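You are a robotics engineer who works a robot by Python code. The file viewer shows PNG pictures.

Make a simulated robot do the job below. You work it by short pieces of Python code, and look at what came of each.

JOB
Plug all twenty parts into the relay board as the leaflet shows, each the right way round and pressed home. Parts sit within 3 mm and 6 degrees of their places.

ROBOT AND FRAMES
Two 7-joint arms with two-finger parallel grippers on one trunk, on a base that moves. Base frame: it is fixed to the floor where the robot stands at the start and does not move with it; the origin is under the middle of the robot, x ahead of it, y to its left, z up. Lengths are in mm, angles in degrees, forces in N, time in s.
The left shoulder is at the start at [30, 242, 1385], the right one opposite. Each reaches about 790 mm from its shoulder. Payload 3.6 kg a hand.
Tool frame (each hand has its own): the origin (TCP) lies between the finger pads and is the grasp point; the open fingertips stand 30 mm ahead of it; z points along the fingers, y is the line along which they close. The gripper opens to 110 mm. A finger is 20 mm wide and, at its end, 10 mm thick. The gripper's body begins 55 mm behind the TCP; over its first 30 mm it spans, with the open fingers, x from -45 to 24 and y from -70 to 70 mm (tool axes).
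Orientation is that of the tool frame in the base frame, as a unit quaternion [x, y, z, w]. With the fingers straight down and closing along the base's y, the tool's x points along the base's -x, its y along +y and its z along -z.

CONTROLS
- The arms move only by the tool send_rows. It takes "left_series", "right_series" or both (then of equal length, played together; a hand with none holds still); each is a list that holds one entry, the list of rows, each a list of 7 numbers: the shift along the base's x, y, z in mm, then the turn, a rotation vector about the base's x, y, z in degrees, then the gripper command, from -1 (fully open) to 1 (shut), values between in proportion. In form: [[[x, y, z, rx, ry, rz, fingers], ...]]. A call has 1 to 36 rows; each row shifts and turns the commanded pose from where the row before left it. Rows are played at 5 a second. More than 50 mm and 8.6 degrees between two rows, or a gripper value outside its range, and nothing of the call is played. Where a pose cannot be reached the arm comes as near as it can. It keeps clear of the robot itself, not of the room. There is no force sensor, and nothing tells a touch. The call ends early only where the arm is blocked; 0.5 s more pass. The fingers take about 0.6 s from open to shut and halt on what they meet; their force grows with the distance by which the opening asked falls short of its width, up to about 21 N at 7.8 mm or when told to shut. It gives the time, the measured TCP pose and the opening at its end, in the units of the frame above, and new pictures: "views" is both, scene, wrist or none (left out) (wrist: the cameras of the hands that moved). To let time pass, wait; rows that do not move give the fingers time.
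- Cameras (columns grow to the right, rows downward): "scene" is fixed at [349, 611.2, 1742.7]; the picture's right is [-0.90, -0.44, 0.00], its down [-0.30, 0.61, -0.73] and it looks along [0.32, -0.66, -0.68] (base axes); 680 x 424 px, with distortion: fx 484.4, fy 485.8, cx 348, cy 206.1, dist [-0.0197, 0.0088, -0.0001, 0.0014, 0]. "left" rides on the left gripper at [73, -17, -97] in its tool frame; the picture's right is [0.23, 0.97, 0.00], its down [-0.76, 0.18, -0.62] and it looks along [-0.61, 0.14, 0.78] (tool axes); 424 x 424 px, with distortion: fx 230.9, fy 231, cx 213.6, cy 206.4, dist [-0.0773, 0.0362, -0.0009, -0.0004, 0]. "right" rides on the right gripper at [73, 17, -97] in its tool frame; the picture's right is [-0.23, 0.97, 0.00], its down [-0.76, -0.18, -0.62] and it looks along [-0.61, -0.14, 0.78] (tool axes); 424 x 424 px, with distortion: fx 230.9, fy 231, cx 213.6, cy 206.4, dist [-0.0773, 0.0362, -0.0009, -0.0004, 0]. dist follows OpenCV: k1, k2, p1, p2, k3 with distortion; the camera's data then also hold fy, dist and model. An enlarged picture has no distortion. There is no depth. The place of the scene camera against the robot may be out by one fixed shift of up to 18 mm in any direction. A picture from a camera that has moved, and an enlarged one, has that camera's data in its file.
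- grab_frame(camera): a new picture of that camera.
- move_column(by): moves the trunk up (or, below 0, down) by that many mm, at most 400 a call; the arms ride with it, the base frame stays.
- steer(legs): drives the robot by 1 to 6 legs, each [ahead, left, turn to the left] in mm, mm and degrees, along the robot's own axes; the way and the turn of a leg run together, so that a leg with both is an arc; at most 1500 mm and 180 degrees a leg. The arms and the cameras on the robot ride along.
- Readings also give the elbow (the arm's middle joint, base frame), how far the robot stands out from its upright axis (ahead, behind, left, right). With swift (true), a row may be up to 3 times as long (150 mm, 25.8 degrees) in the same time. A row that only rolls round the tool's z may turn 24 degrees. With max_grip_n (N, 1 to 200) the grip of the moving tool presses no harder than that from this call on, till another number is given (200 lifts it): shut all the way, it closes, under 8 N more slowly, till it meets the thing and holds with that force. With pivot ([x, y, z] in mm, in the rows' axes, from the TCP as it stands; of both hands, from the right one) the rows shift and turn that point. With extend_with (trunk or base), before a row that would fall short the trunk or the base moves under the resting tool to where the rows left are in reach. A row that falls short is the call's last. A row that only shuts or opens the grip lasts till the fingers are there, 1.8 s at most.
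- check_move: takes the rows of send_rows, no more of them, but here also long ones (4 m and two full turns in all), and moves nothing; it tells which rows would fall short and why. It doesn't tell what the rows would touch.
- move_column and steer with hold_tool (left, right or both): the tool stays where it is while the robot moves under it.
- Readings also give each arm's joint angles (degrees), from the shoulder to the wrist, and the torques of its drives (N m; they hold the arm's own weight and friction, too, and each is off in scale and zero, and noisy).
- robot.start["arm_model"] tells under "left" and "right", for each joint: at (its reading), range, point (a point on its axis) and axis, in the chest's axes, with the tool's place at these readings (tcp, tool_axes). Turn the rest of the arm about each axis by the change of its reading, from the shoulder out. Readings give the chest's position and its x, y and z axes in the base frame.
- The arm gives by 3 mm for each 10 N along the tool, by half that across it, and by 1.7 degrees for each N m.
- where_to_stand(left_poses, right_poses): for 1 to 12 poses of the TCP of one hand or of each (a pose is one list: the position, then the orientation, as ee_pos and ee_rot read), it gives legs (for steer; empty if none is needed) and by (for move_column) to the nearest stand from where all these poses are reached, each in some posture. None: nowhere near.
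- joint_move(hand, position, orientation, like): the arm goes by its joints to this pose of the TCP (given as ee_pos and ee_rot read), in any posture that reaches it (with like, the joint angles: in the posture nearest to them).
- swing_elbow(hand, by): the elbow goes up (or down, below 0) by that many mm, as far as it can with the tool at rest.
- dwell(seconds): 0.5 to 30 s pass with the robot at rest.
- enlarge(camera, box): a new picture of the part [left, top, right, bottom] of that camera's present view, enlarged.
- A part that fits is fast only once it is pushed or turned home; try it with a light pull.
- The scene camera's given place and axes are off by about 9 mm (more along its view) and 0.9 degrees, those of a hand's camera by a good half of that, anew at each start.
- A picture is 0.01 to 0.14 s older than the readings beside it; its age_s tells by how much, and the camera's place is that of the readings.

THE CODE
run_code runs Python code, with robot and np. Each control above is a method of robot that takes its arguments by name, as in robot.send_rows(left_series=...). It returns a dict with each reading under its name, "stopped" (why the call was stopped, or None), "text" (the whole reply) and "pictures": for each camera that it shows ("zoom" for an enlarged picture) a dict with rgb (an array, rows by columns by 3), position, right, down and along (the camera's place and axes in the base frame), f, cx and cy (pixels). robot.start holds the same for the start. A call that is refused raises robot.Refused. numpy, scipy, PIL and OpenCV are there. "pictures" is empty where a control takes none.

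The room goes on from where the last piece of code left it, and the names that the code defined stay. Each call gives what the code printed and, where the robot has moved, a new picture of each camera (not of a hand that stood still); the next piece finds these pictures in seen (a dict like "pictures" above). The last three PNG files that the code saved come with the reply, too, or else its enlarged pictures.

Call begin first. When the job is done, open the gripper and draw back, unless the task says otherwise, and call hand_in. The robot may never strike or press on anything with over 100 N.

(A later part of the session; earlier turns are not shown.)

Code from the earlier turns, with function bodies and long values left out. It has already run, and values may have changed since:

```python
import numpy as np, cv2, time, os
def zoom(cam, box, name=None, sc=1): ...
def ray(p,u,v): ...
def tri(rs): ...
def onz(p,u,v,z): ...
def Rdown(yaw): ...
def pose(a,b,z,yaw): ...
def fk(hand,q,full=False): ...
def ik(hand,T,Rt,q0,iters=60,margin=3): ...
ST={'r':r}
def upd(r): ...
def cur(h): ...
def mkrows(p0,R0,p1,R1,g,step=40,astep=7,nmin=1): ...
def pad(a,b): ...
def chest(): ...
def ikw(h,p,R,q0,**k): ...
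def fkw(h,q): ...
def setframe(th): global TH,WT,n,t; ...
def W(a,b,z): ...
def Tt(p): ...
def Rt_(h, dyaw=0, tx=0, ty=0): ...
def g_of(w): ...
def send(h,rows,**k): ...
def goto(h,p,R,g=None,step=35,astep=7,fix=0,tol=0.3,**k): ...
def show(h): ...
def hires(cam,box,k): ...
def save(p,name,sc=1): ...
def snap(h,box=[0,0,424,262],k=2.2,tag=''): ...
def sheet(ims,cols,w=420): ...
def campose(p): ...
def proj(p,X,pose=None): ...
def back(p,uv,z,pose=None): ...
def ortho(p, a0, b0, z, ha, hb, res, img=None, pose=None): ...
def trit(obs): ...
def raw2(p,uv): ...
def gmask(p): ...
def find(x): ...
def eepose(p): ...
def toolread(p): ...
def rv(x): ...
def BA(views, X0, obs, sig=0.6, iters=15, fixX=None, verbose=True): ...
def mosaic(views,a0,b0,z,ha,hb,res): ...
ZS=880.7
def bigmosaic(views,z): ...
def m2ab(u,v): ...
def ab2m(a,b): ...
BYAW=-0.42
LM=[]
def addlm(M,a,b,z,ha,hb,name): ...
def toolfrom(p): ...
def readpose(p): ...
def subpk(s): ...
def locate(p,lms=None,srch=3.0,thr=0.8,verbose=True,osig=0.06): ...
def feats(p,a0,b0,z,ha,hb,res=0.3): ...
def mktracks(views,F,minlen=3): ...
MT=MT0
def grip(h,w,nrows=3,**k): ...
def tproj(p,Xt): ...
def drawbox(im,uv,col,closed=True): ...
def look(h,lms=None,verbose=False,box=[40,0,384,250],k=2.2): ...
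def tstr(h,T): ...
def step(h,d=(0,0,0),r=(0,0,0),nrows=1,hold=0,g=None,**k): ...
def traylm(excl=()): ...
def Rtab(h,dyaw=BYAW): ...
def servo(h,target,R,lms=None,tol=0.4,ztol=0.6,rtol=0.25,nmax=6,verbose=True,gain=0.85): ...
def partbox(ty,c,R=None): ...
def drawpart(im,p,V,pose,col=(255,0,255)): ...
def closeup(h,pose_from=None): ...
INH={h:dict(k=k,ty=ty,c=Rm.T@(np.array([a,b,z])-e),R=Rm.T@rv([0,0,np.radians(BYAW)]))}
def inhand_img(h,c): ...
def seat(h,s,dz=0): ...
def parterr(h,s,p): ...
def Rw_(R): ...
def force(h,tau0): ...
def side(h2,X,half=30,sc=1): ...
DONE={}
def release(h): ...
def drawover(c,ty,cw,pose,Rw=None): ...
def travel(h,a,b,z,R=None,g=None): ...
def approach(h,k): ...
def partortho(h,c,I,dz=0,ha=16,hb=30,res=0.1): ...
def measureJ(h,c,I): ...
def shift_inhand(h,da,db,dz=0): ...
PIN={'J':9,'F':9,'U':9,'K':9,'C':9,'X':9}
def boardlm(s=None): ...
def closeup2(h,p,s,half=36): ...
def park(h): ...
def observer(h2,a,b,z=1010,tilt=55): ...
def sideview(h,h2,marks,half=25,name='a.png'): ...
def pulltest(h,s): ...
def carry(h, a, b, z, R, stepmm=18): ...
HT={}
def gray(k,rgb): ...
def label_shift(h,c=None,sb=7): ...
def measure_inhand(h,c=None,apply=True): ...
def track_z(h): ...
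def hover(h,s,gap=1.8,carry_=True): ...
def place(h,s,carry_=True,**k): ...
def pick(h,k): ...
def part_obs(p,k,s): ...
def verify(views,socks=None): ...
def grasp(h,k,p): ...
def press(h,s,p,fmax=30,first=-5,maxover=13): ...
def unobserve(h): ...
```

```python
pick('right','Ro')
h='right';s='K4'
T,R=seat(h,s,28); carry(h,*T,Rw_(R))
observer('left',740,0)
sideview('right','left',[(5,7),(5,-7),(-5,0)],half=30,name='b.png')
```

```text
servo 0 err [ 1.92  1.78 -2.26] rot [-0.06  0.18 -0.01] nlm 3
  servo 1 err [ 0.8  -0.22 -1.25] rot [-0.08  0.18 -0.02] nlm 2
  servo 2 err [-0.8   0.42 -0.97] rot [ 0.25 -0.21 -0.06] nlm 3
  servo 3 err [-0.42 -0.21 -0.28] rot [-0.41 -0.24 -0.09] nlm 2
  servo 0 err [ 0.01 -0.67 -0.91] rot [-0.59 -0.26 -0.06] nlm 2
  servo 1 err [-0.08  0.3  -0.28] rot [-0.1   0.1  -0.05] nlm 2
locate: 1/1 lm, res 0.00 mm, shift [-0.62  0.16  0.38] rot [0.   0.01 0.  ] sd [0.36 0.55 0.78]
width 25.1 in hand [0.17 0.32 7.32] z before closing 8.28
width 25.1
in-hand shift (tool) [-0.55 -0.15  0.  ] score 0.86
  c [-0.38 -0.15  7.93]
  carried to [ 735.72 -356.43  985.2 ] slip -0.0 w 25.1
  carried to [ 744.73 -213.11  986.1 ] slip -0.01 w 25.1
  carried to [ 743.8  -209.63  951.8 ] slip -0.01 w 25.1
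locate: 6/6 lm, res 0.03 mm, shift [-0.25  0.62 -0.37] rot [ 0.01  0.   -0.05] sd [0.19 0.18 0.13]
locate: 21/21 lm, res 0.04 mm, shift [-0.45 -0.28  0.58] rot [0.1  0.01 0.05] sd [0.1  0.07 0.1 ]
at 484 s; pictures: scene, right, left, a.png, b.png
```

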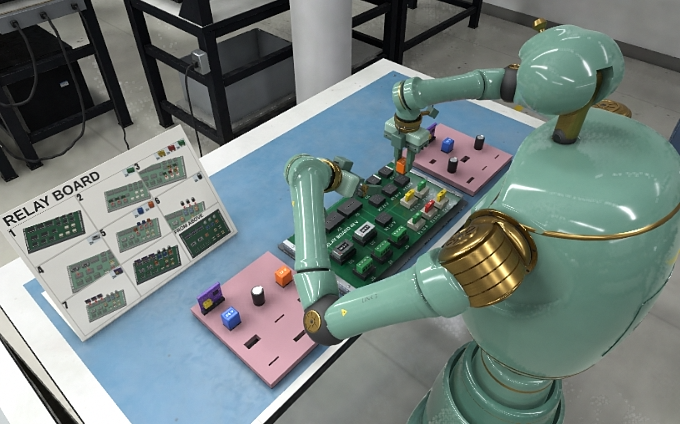

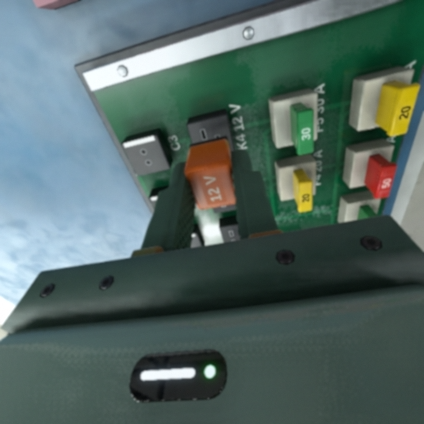

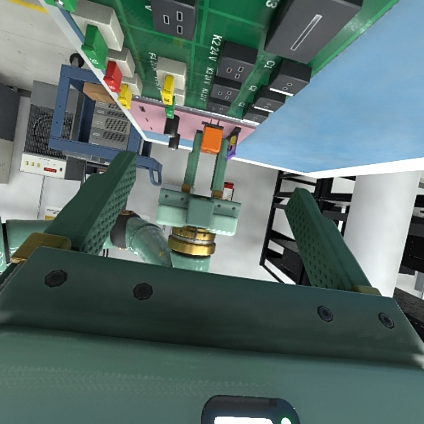

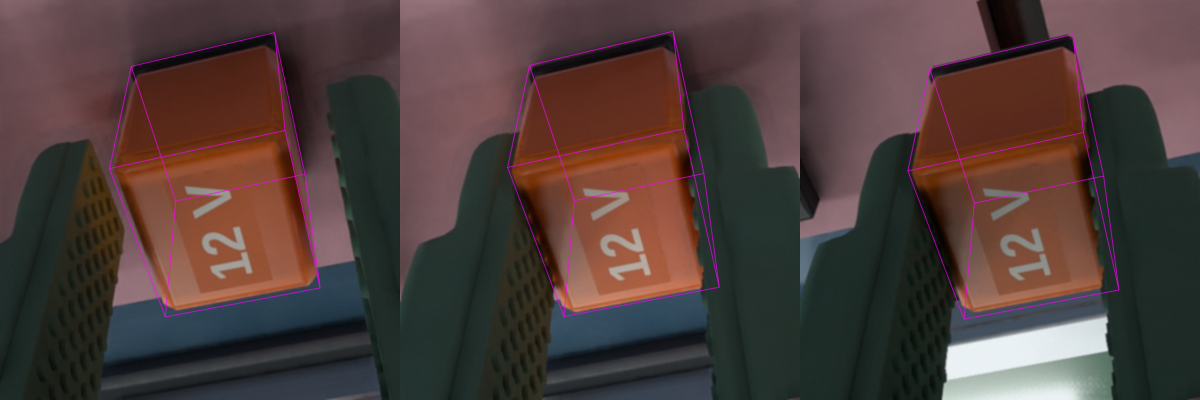

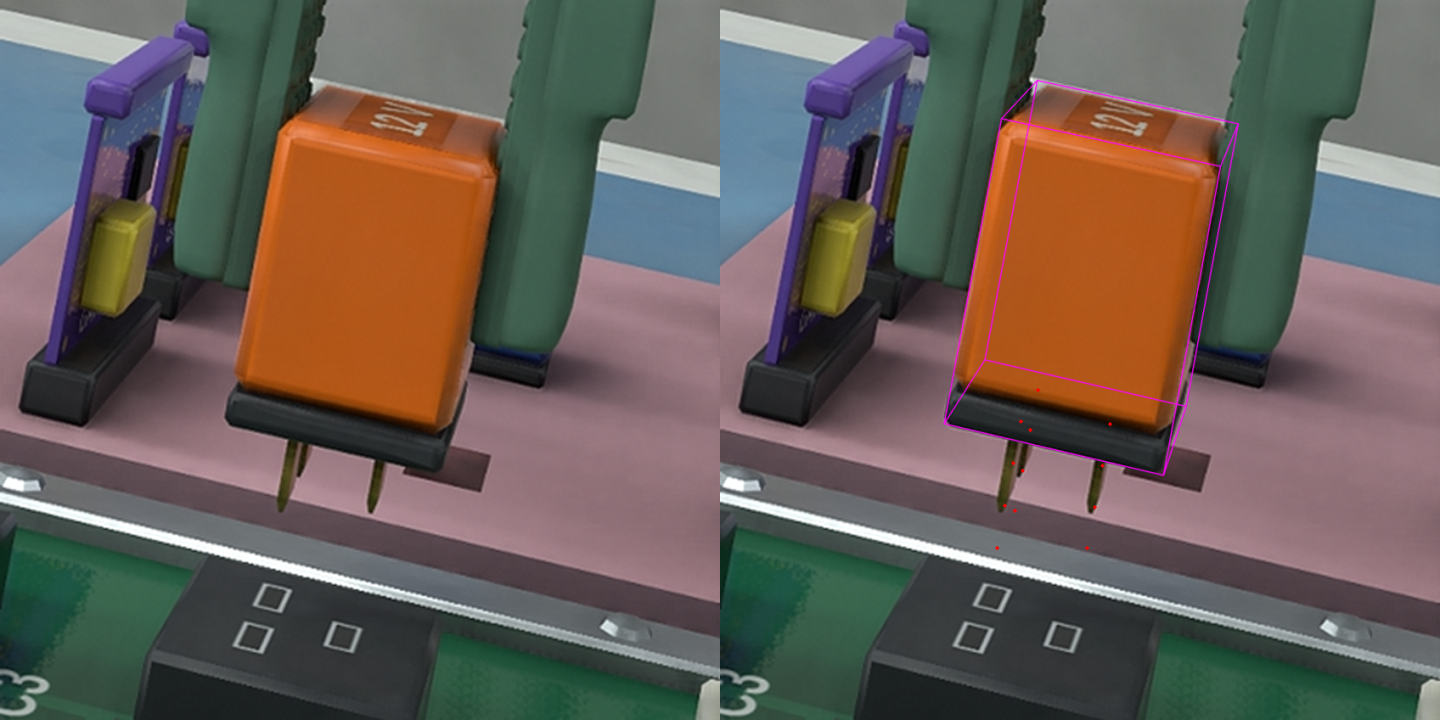

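```python
PIN['K']=10.2
shift_inhand('right',0.2,0)
place('right','K4',carry_=False)
```

```text
servo 0 err [ 0.48 -2.3  -6.41] rot [ 0.28 -0.14 -0.12] nlm 6
  servo 1 err [ 0.14 -0.91 -1.57] rot [ 0.25 -0.18 -0.12] nlm 5
  servo 0 err [-0.13  0.45  0.29] rot [-0.1   0.24 -0.11] nlm 5
  servo 1 err [-0.62  0.49 -0.07] rot [-0.1   0.21 -0.09] nlm 5
  servo 2 err [-0.66 -0.59 -0.33] rot [ 0.25 -0.27  0.45] nlm 5
  servo 3 err [ 0.41  0.34 -0.14] rot [-0.11  0.06 -0.13] nlm 5
  servo 4 err [ 0.1  -0.34  0.06] rot [-0.09  0.05 -0.1 ] nlm 5
hover [-0.06  0.41 11.94] [ 0.09 -0.05  0.1 ]
  over 1.5 part [-0.27  0.38  8.44] rot [-0.02 -0.16  0.06] nlm 5 F [-0.15  0.63  3.19] tip 22.1
  over 3.2 part [-0.2   0.13  7.16] rot [ 0.   -0.07  0.07] nlm 5 F [-0.81 -0.25  5.99] tip 20.8
  over 4.5 part [-0.23  0.16  5.49] rot [-0.08 -0.23  0.02] nlm 5 F [-1.62 -2.01 10.05] tip 19.1
  over 6.3 part [-0.08  0.2   4.23] rot [-0.28  0.05 -0.03] nlm 5 F [-0.74 -2.46 14.98] tip 17.9
  over 5.1 part [-0.05  0.18  0.07] rot [-0.15  0.14 -0.06] nlm 5 F [-2.21 -2.35 13.04] tip 13.7
  over 7.1 part [-0.01  0.18  0.02] rot [-0.11  0.06 -0.07] nlm 5 F [-2.56 -3.24 17.97] tip 13.6
  pull: part [ 0.01  0.19 -0.01] rot [-0.04  0.16 -0.01] F [ 3.92  2.18 -5.12]
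placed K4
at 497 s; pictures: scene, right, b.png
```

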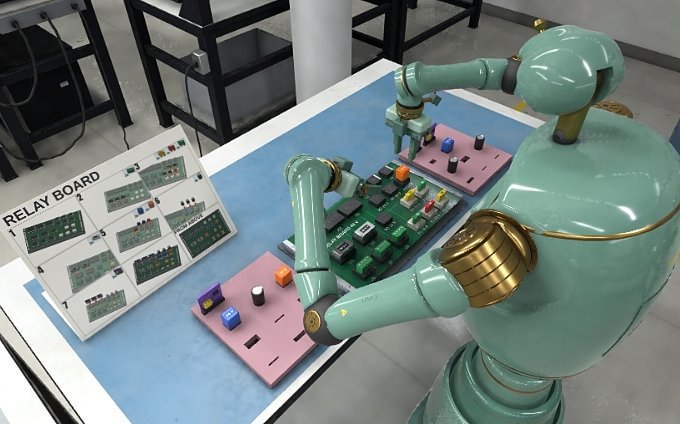

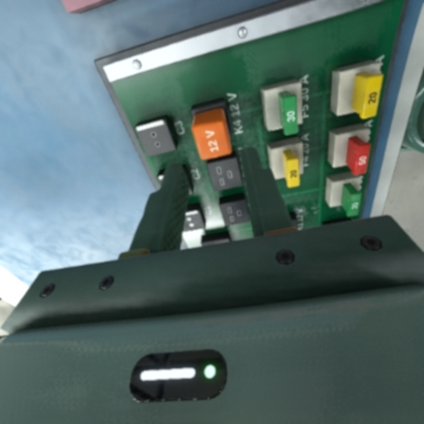

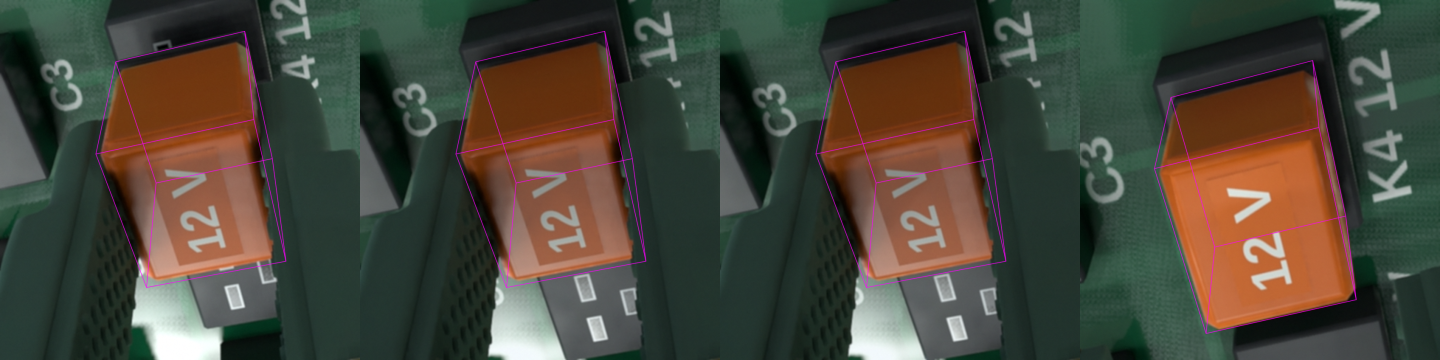

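```python
ZSAFE=995
pick('right','Rb')
```

```text
servo 0 err [ 0.38 -1.66 -2.02] rot [-0.08 -0.1   0.01] nlm 1
  servo 1 err [ 0.05  0.27 -0.56] rot [-0.09 -0.16 -0.02] nlm 1
  servo 0 err [-0.41 -0.31 -0.85] rot [-0.08 -0.17  0.05] nlm 1
  servo 1 err [ 0.65 -0.1  -0.83] rot [0.31 0.12 0.02] nlm 1
  servo 2 err [-0.28 -0.04  0.65] rot [-0.1  -0.22  0.01] nlm 1
locate: no landmarks
width 25.3 in hand [-0.94  0.54  8.42] z before closing 7.35
width 25.3
in-hand shift (tool) [ 0.87 -0.13 -0.01] score 0.91
  c [-0.08 -0.13  7.99]
at 507 s; pictures: scene, right, a.png
```

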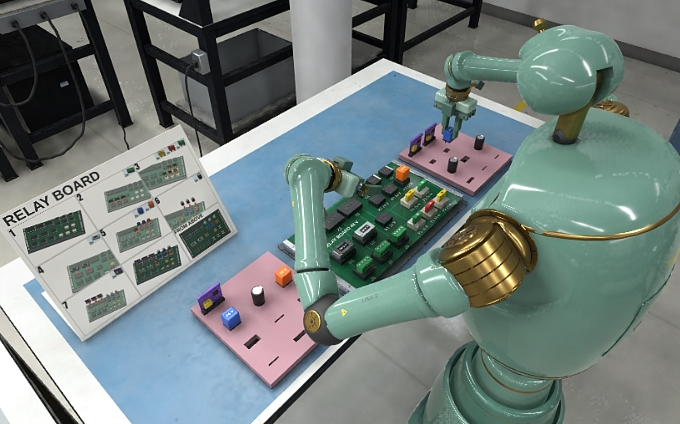

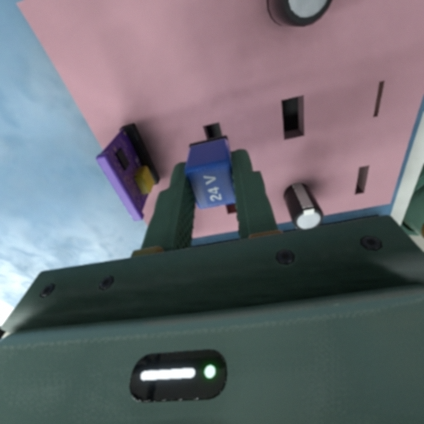

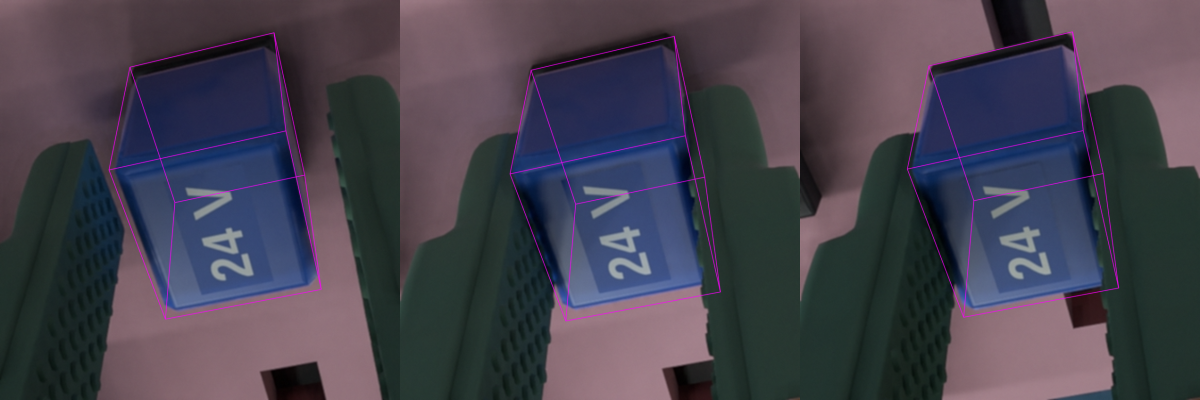

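```python
h='right';s='K3'
T,R=seat(h,s,24); carry(h,*T,Rw_(R))
sideview('right','left',[(5,7),(5,-7),(-5,0)],half=32,name='b.png')
```

```text
carried to [ 736.82 -432.02  995.3 ] slip -0.03 w 25.3
  carried to [ 745.84 -156.6   995.4 ] slip -0.03 w 25.3
  carried to [ 745.55 -156.67  949.4 ] slip -0.03 w 25.3
locate: 14/14 lm, res 0.04 mm, shift [-0.33  0.43 -0.5 ] rot [-0.03 -0.03 -0.04] sd [0.16 0.13 0.1 ]
locate: 21/21 lm, res 0.04 mm, shift [-0.17 -0.97  0.89] rot [ 0.03 -0.01  0.02] sd [0.09 0.07 0.1 ]
at 513 s; pictures: scene, right, b.png
```

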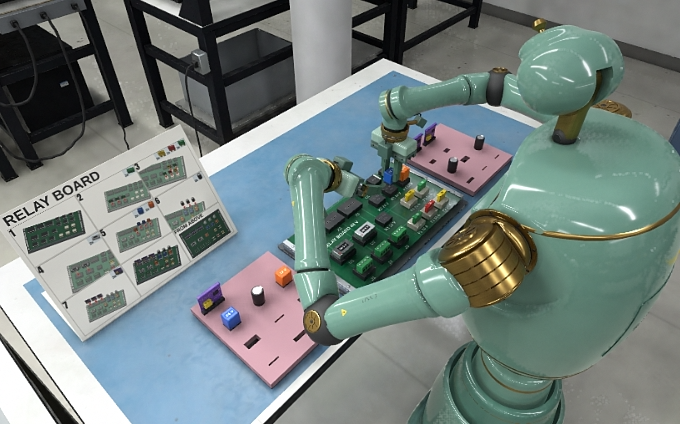

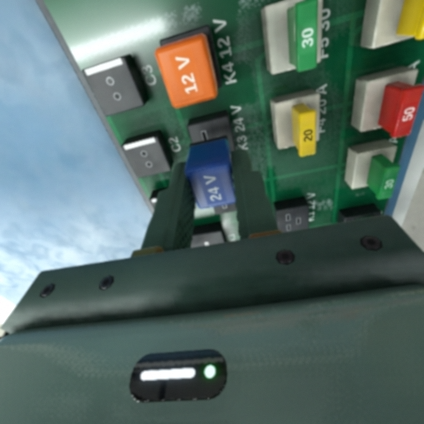

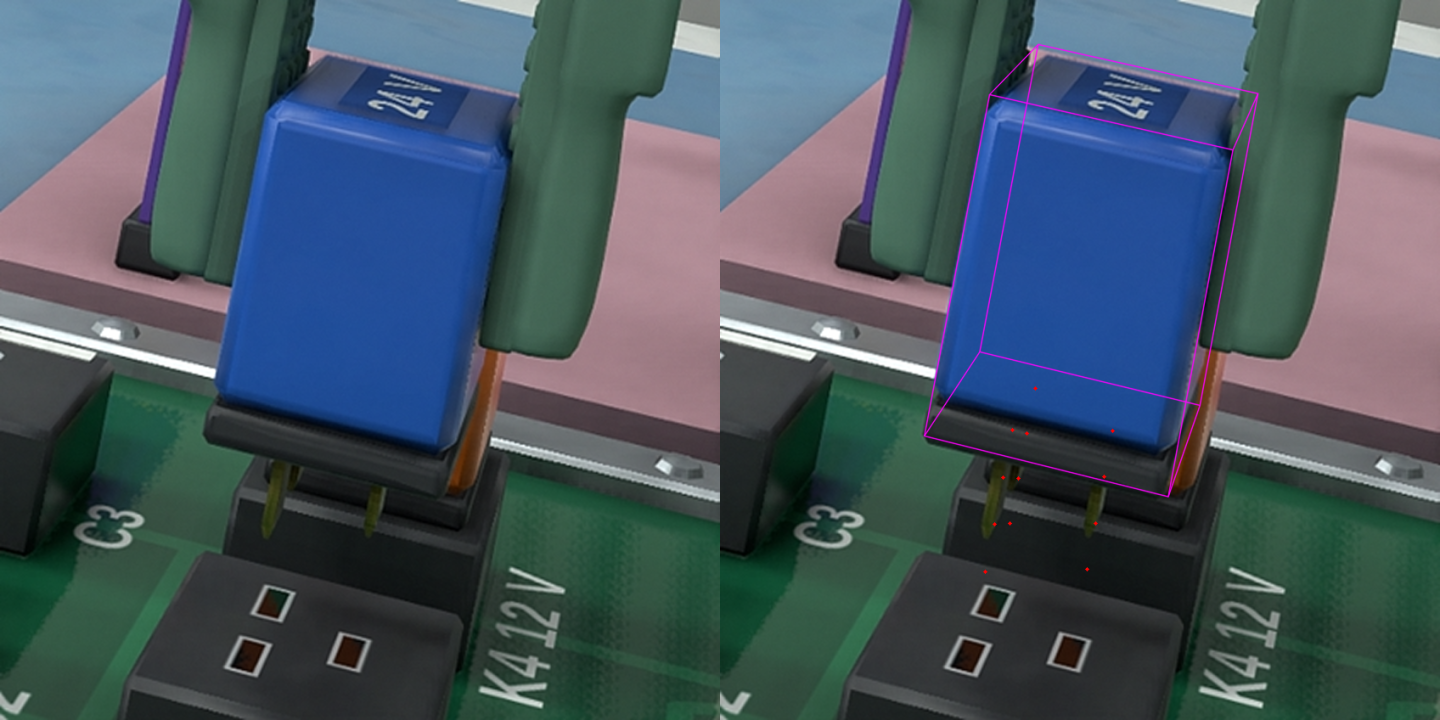

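```python
def along_ray(h,dz):
    I=INH[h]; v=I['c']-MT[h][0]; I['c']=I['c']+v*dz/v[2]
along_ray('right',0.5); shift_inhand('right',0.15,0); print(INH['right']['c'])
place('right','K3',carry_=False)
```

```text
[-0.4  -0.36  8.49]
  servo 0 err [-0.18 -1.2  -3.64] rot [-0.   -0.06  0.13] nlm 14
  servo 1 err [ 0.55  0.18 -0.91] rot [ 0.04 -0.04  0.13] nlm 12
  servo 0 err [-0.08 -0.18 -0.99] rot [ 0.02 -0.06  0.12] nlm 11
  servo 1 err [-0.69 -0.29 -0.28] rot [ 0.05 -0.08  0.14] nlm 11
  servo 2 err [0.39 0.03 0.19] rot [ 0.02 -0.04  0.12] nlm 11
  servo 3 err [-0.14  0.17  0.67] rot [ 0.05 -0.06  0.15] nlm 11
hover [ 0.1  -0.21 11.33] [-0.05  0.06 -0.15]
  over 1.6 part [0.13 0.38 7.92] rot [0.1  0.05 0.26] nlm 11 F [0.36 0.63 2.36] tip 22.1
  over 3.5 part [0.08 0.16 6.85] rot [ 0.16 -0.12  0.31] nlm 11 F [1.8  1.68 4.97] tip 21.0
  over 4.7 part [0.11 0.19 5.  ] rot [ 0.08 -0.04  0.21] nlm 11 F [-0.65 -0.02  9.43] tip 19.2
  over 6.6 part [0.1  0.11 3.98] rot [ 0.33 -0.16  0.28] nlm 11 F [ 0.17  2.48 12.88] tip 18.2
  over 5.6 part [ 0.09  0.17 -0.04] rot [ 0.15 -0.19  0.25] nlm 11 F [ 1.96  1.59 10.77] tip 14.1
  over 7.6 part [ 0.08  0.17 -0.11] rot [ 0.1  -0.24  0.21] nlm 11 F [ 3.98  3.39 14.81] tip 14.1
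  pull: part [ 0.14  0.19 -0.08] rot [0.12 0.   0.17] F [-0.85  1.96 -7.59]
placed K3
at 525 s; pictures: scene, right, b.png
```

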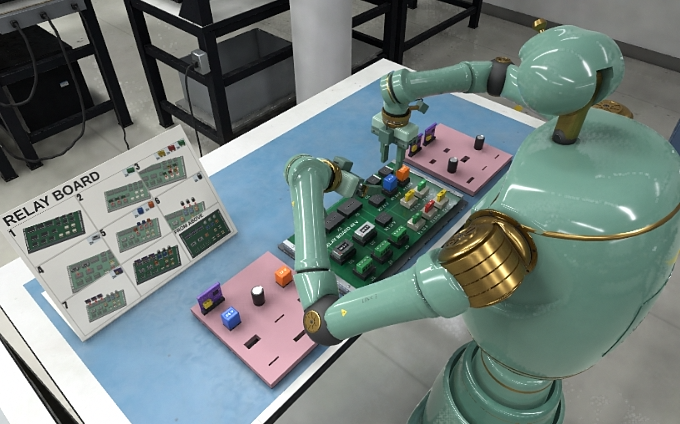

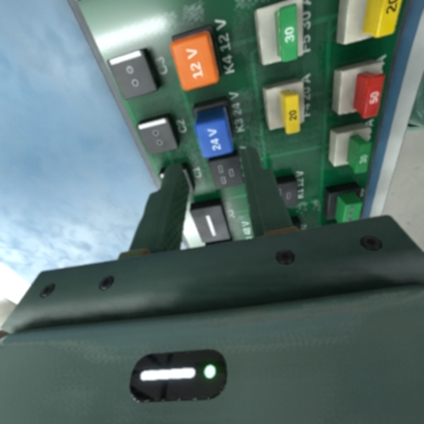

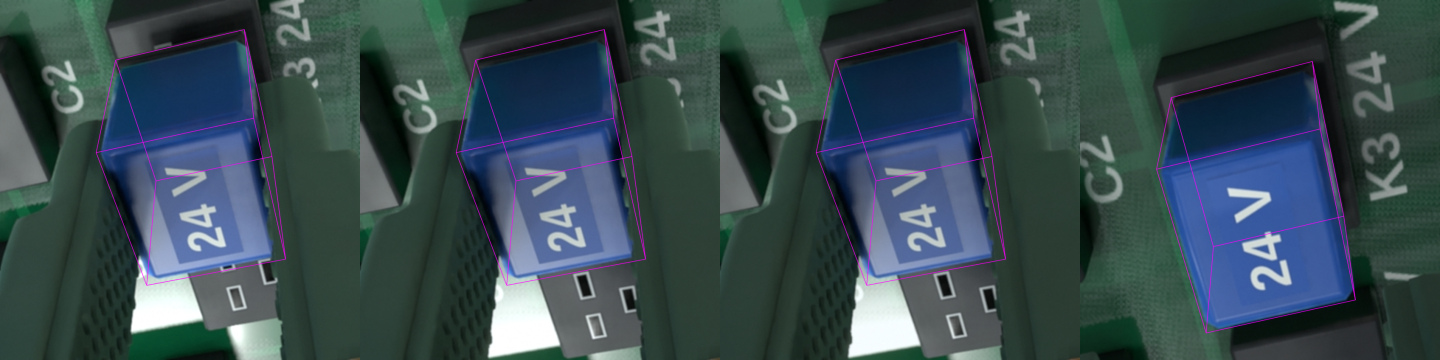

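```python
travel('right',700,-380,1020)
unobserve('left')
pick('left','Lb')
h='left';s='K2'
T,R=seat(h,s,42); carry(h,*T,Rw_(R))
observer('right',700,-290)
sideview('left','right',[(5,7),(5,-7),(-5,0)],half=32,name='b.png')
```

```text
servo 0 err [-0.08  2.99 -2.26] rot [-0.2  -0.02  0.16] nlm 1
  servo 1 err [ 0.64  0.36 -0.37] rot [ 0.19  0.34 -0.43] nlm 1
  servo 0 err [ 1.61 -0.38 -1.67] rot [ 0.29  0.32 -0.41] nlm 1
  servo 1 err [-0.3   0.69  0.03] rot [-0.13 -0.07  0.12] nlm 1
  servo 2 err [-0.4   0.7   0.04] rot [-0.13 -0.07  0.13] nlm 1
  servo 3 err [-0.07 -0.11 -0.56] rot [-0.11 -0.05  0.13] nlm 1
locate: no landmarks
width 24.8 in hand [-0.75  0.25  8.28] z before closing 8.56
width 24.8
in-hand shift (tool) [ 0.12  0.01 -0.  ] score 0.94
  c [-0.63  0.01  8.39]
  carried to [740.77 394.78 994.3 ] slip -0.01 w 24.8
  carried to [ 746.72 -100.77  994.9 ] slip -0.03 w 24.8
  carried to [744.68 -98.93 966.  ] slip -0.02 w 24.8
locate: 13/13 lm, res 0.02 mm, shift [-0.68 -0.37 -0.5 ] rot [0.03 0.03 0.05] sd [0.14 0.1  0.08]
locate: 11/12 lm, res 0.07 mm, shift [-0.14  0.64 -0.54] rot [0.01 0.   0.03] sd [0.15 0.1  0.15]
at 553 s; pictures: scene, right, left, a.png, b.png
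```

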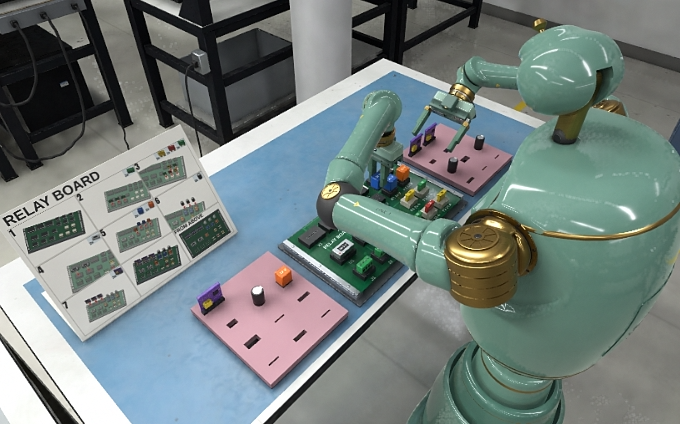

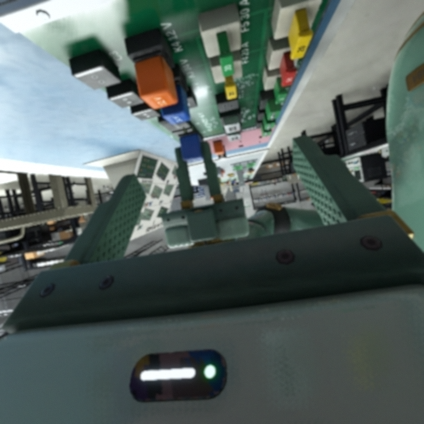

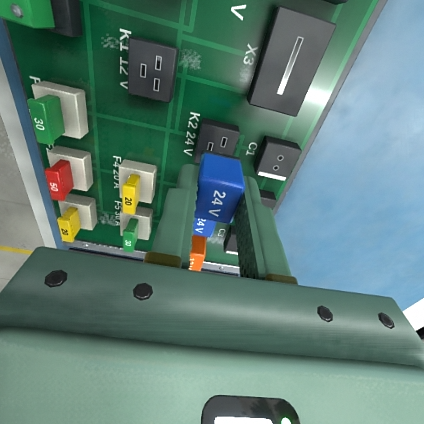

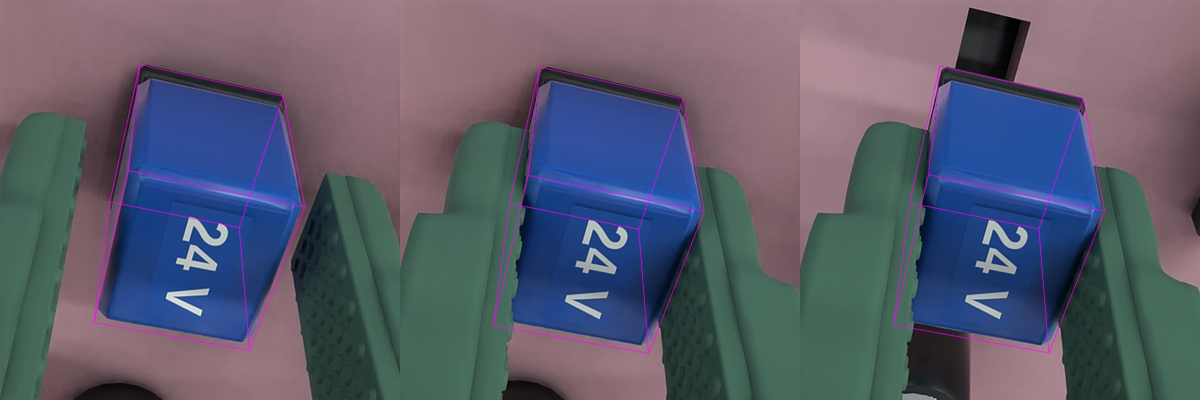

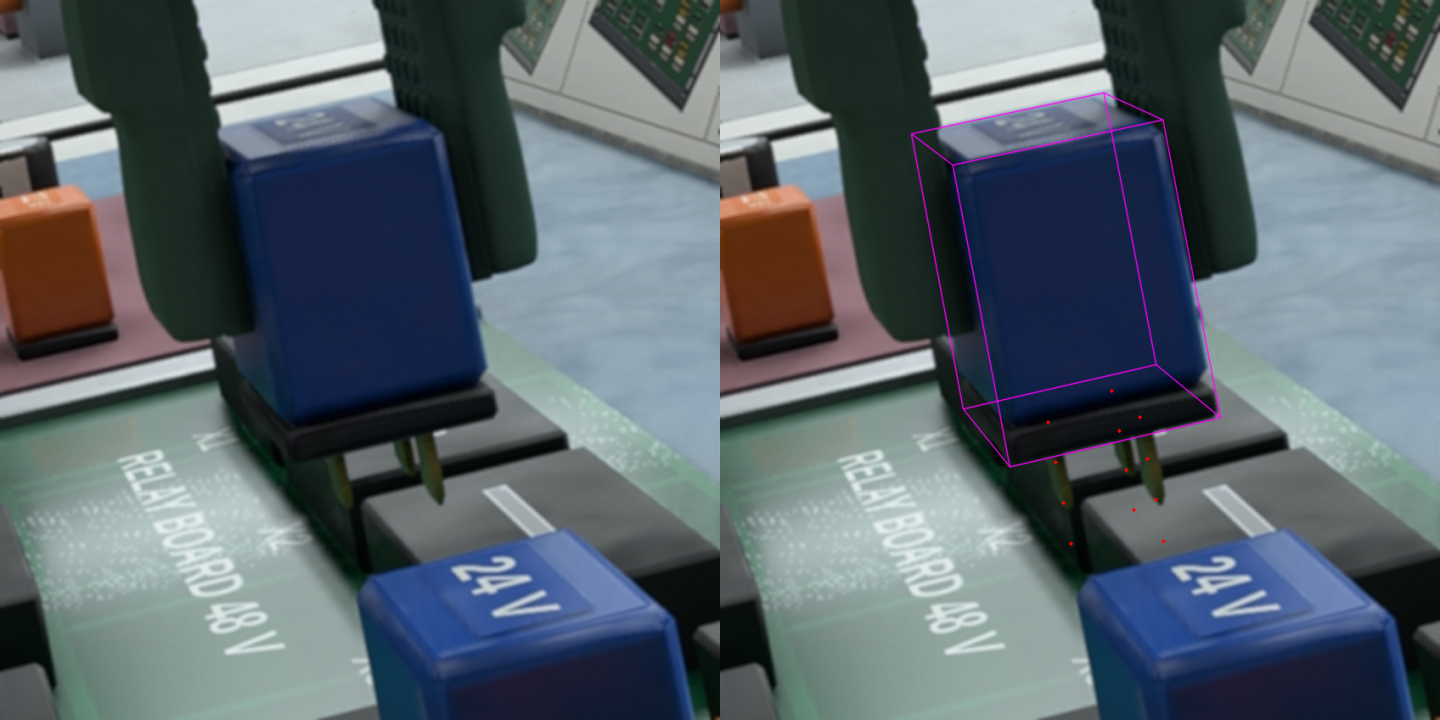

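```python
shift_inhand('left',0.15,0)
step('left',(0,0,-20),nrows=3,hold=1)
place('left','K2',carry_=False)
```

```text
servo 0 err [ 0.55 -0.52 -0.1 ] rot [ 0.02 -0.35  0.09] nlm 13
  servo 0 err [-1.29 -0.48 -0.45] rot [ 0.02 -0.33  0.07] nlm 11
  servo 1 err [-0.17  1.1   0.19] rot [-0.01 -0.29  0.07] nlm 11
  servo 2 err [-0.28 -0.19  0.35] rot [0.03 0.37 0.1 ] nlm 11
hover [ 0.56  0.17 11.65] [-0.03 -0.37 -0.1 ]
  over 1.5 part [-0.08  0.07  8.17] rot [-0.02 -0.34 -0.03] nlm 11 F [-3.98  3.64  5.77] tip 22.3
  over 3.1 part [-0.12  0.12  6.8 ] rot [-0.15 -0.48 -0.04] nlm 10 F [ 1.37 -0.71  5.61] tip 20.9
  over 4.6 part [-0.09 -0.09  5.3 ] rot [-0.09 -0.43 -0.01] nlm 12 F [0.06 0.89 8.69] tip 19.4
  over 6.3 part [-0.08 -0.1   3.99] rot [-0.06 -0.41 -0.04] nlm 9 F [-5.18  6.68 16.65] tip 18.1
  over 5.9 part [-0.02 -0.09  0.59] rot [-0.08 -0.24 -0.09] nlm 10 F [-4.66  2.99 13.88] tip 14.7
  over 7.3 part [-0.02 -0.1  -0.02] rot [-0.   -0.34 -0.06] nlm 9 F [-4.13  5.05 17.19] tip 14.1
  over 9.2 part [ 0.05 -0.11 -0.12] rot [-0.05 -0.44 -0.1 ] nlm 10 F [-0.81 -0.13 18.62] tip 14.0
  pull: part [ 0.06 -0.11 -0.11] rot [-0.09 -0.27 -0.05] F [ 1.68 -2.9  -6.3 ]
placed K2
at 565 s; pictures: scene, left, b.png
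```

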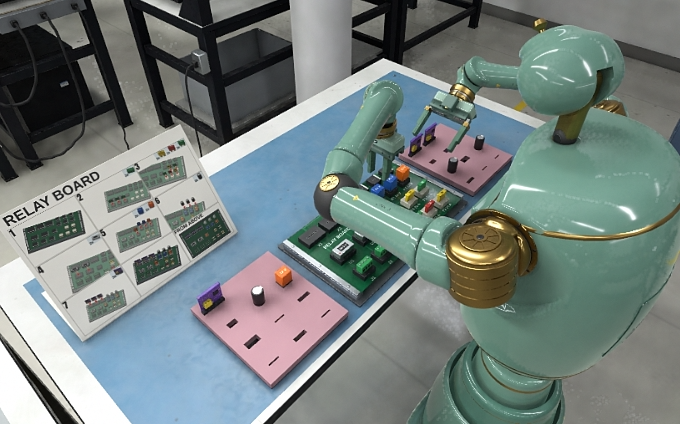

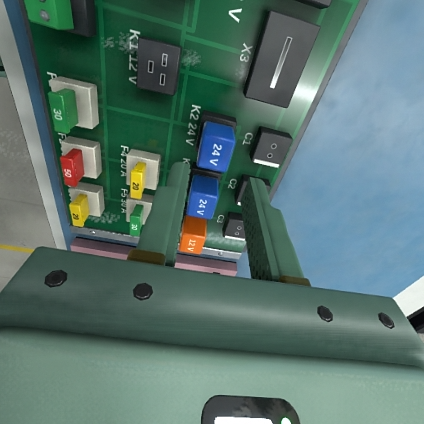

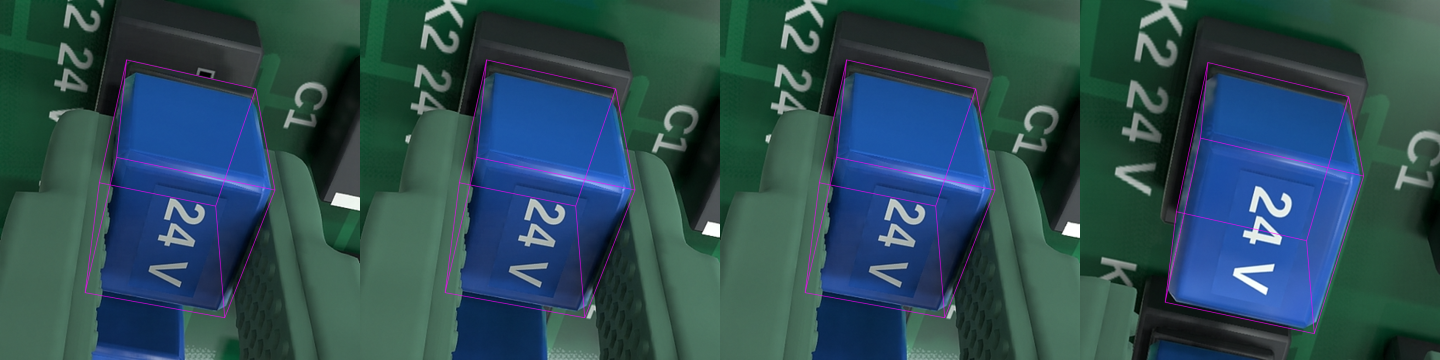

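```python
pick('left','Lo')
h='left';s='K1'
T,R=seat(h,s,30); carry(h,*T,Rw_(R))
sideview('left','right',[(5,7),(5,-7),(-5,0)],half=28,name='b.png')
```

```text
servo 0 err [-0.47 -0.23 -2.14] rot [-0.09 -0.42  0.03] nlm 2
  servo 1 err [-0.74  0.17 -1.52] rot [-0.05  0.2   0.02] nlm 2
  servo 2 err [ 0.09  0.2  -1.2 ] rot [-0.03  0.15  0.02] nlm 2
  servo 3 err [-0.7  -0.05  0.43] rot [ 0.18 -0.2  -0.03] nlm 2
  servo 0 err [ 0.8  -0.33 -0.72] rot [ 0.21 -0.23 -0.04] nlm 2
  servo 1 err [-0.02  0.47 -0.28] rot [-0.07  0.13 -0.01] nlm 2
  servo 2 err [0.86 0.46 0.15] rot [-0.16  0.16 -0.06] nlm 2
  servo 3 err [0.02 0.36 0.02] rot [ 0.28 -0.22 -0.01] nlm 2
locate: 1/1 lm, res 0.00 mm, shift [0.24 0.52 0.03] rot [ 0. -0.  0.] sd [0.22 0.12 0.98]
width 25.0 in hand [ 0.37 -0.74  6.57] z before closing 7.98
width 25.0
in-hand shift (tool) [-0.26  0.12  0.  ] score 0.92
  c [0.1  0.12 7.46]
  carried to [740.69 244.75 996.9 ] slip 0.01 w 25.0
  carried to [689.36 -57.85 994.  ] slip -0.0 w 25.0
  carried to [686.54 -55.81 954.1 ] slip -0.0 w 25.0
locate: 19/19 lm, res 0.03 mm, shift [-0.16  0.1   0.34] rot [ 0.06 -0.02 -0.03] sd [0.09 0.08 0.06]
locate: 11/12 lm, res 0.07 mm, shift [0.02 0.53 0.03] rot [ 0.01 -0.    0.11] sd [0.14 0.1  0.15]
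at 583 s; pictures: scene, left, a.png, b.png
```

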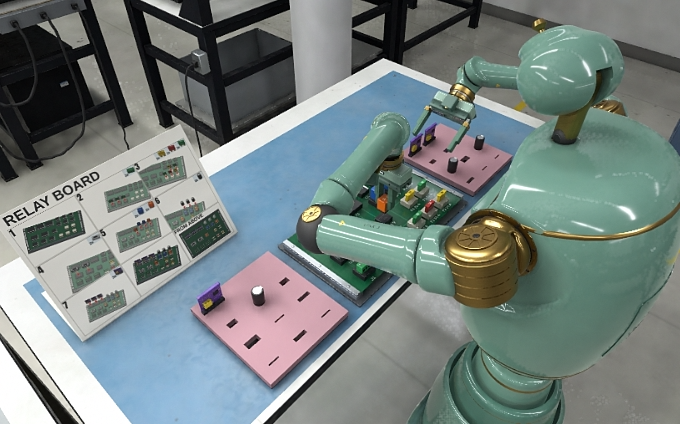

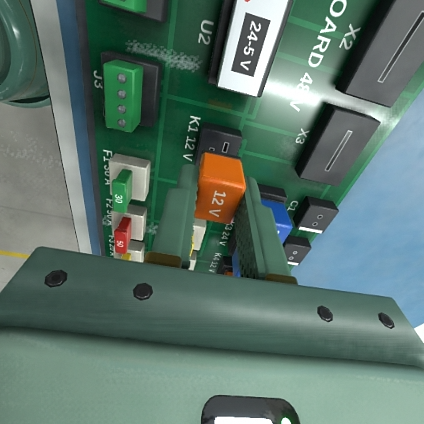

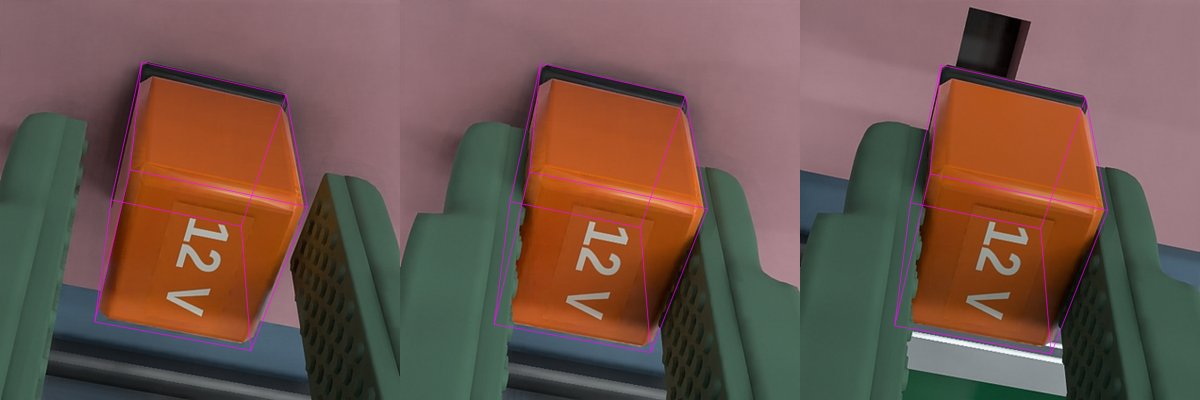

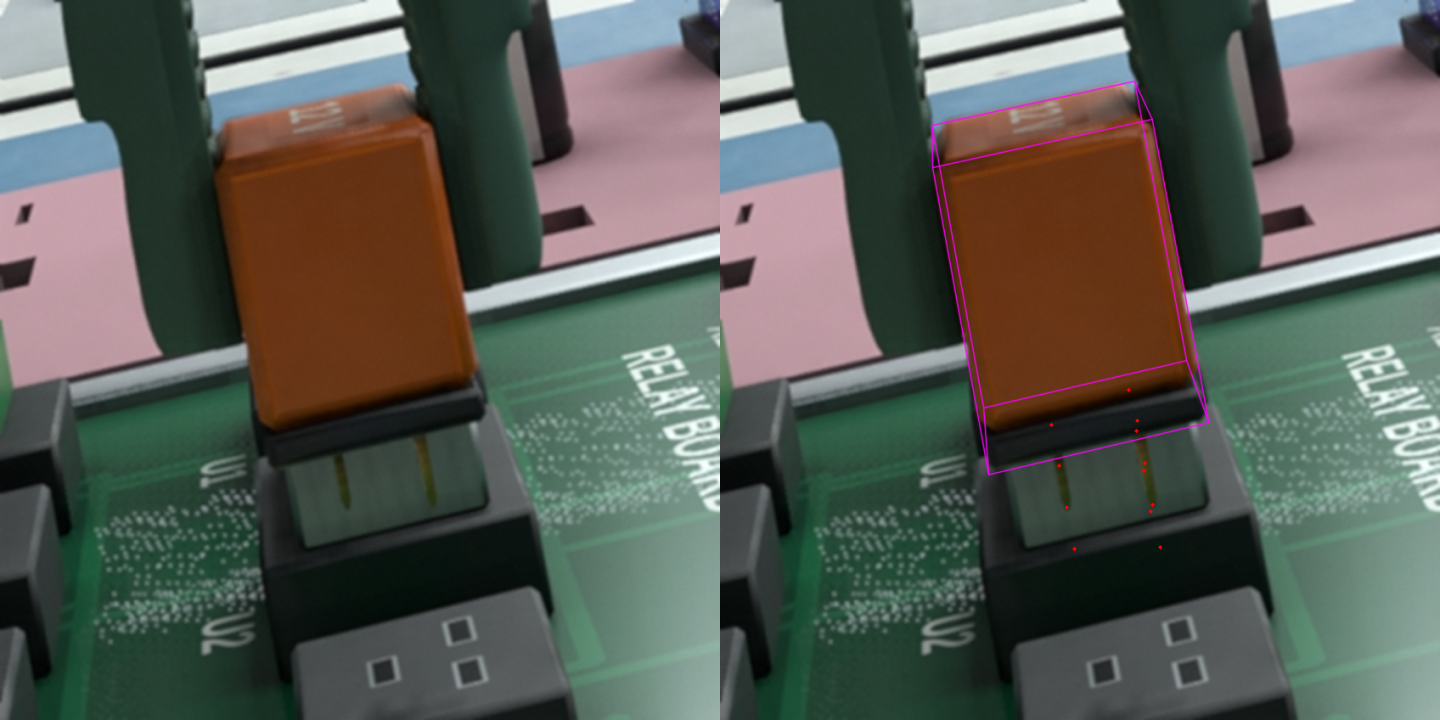

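```python
step('left',(0,0,-9),nrows=2,hold=1)
place('left','K1',carry_=False)
```

```text
servo 0 err [ 0.63 -1.85 -0.1 ] rot [ 0.2  -0.15 -0.02] nlm 16
  servo 1 err [ 0.33 -0.15  0.09] rot [-0.09  0.17 -0.05] nlm 16
  servo 0 err [ 0.48  1.61 -0.57] rot [-0.18  0.16  0.01] nlm 14
  servo 1 err [-0.16 -0.5  -0.32] rot [ 0.21 -0.23 -0.03] nlm 13
  servo 2 err [0.33 0.54 0.45] rot [-0.17  0.12  0.  ] nlm 13
  servo 3 err [0.25 0.62 0.28] rot [-0.17  0.13 -0.02] nlm 14
  servo 4 err [-0.28 -0.2  -0.61] rot [ 0.15 -0.28 -0.04] nlm 13
hover [ 0.06  0.09 12.61] [-0.15  0.28  0.04]
  over 0.9 part [-0.04  0.57  8.51] rot [-0.15  0.38  0.05] nlm 14 F [ 0.34 -0.32  0.13] tip 21.7
  over 3.0 part [-0.09  0.17  7.59] rot [-0.34  0.15 -0.01] nlm 14 F [ 0.52 -2.7   5.6 ] tip 20.7
  over 3.9 part [-0.06 -0.02  5.51] rot [-0.5   0.26 -0.03] nlm 13 F [-0.53 -1.38  9.5 ] tip 18.7
  over 5.7 part [-0.06 -0.03  4.36] rot [-0.51  0.21 -0.02] nlm 13 F [ 0.19 -2.66 12.08] tip 17.5
  over 5.5 part [-0.05 -0.08  1.13] rot [-0.44  0.27 -0.  ] nlm 13 F [-0.42 -1.65 12.92] tip 14.3
  over 6.5 part [-0.05 -0.12 -0.34] rot [-0.24  0.29  0.01] nlm 13 F [-1.6 -0.3 13.5] tip 12.8
  over 8.5 part [-0.03 -0.14 -0.42] rot [-0.11  0.19 -0.01] nlm 13 F [-3.48  2.19 19.69] tip 12.7
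  pull: part [-0.01 -0.15 -0.39] rot [-0.04  0.41 -0.01] F [ 0.42 -1.72 -5.28]
placed K1
at 597 s; pictures: scene, left, b.png
```

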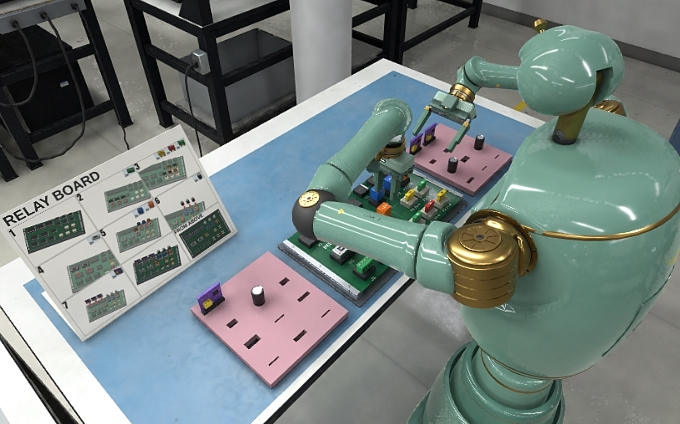

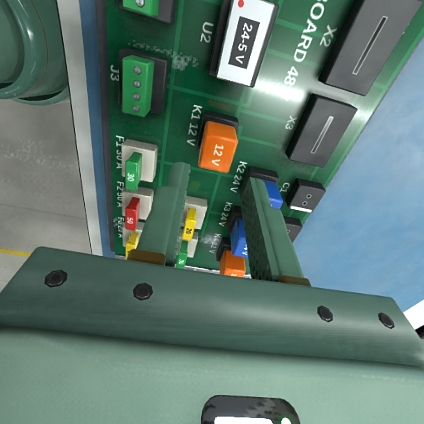

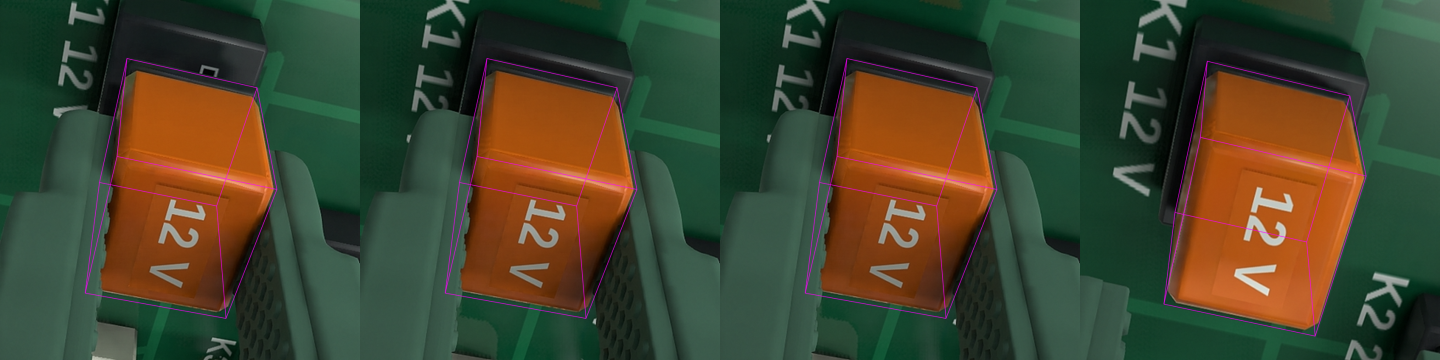

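```python
unobserve('right'); travel('right',690,-440,1020)
vs=[]
for a,b,z in ((700,50,1000),(690,-40,1000),(660,-110,1000),(760,-130,1000),(700,-195,1000)):
    goto('left',W(a,b,z),Rt_('left',BYAW),g=g_of(108)); vs.append(look('left',boardlm(),box=[0,0,424,250]))
park('left')
for a,b,z in ((700,-200,1000),(760,-140,1000),(660,-130,1000),(700,-30,1000)):
    goto('right',W(a,b,z),Rt_('right',BYAW),g=g_of(108)); vs.append(look('right',boardlm(),box=[0,0,424,250]))
verify(vs)
for s_,k_ in DONE.items():
    ob=[(p,part_obs(p,k_,s_)) for p in vs]; ob=[(p,o) for p,o in ob if o is not None]
    if len(ob)>=3 and k_ not in('Ly','Ry'):
        Xp,er=trit([(p,o[0]) for p,o in ob]); l=HT[k_][0]
        if max(er)<0.25: LM.append(dict(l,X=Xp,name='lab'+s_))
print([l['name'] for l in LM if l['name'].startswith('lab')])
save(sheet(vs,3,480),'b.png')
```

```text
J1 seen 0
J2 seen 0
J3 seen 0
F2 Rr off [ 0.31  0.28 -0.03] n 6 res 0.07
F3 Ry off [ 0.22  0.07 -0.13] n 4 res 0.08
F1 Lg1 off [ 0.17 -0.21 -0.02] n 7 res 0.08
F4 Ly off [-0.04 -0.    0.01] n 6 res 0.07
F5 Lg2 off [ 0.21  0.02 -0.03] n 5 res 0.11
U1 Lu off [ 0.02 -0.12  0.31] n 2 res 0.01
U2 Ru off [ 0.06 -0.02 -0.01] n 3 res 0.02
K4 Ro off [-0.18  0.05  0.11] n 6 res 0.08
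K3 Rb off [-0.03 -0.13  0.1 ] n 6 res 0.1
K2 Lb off [-0.29  0.21  0.19] n 7 res 0.08
K1 Lo off [0.   0.39 0.16] n 6 res 0.1
['labF2', 'labF1', 'labF5', 'labU2', 'labK4', 'labK3', 'labK2', 'labK1']
at 614 s; pictures: scene, right, left, b.png
```

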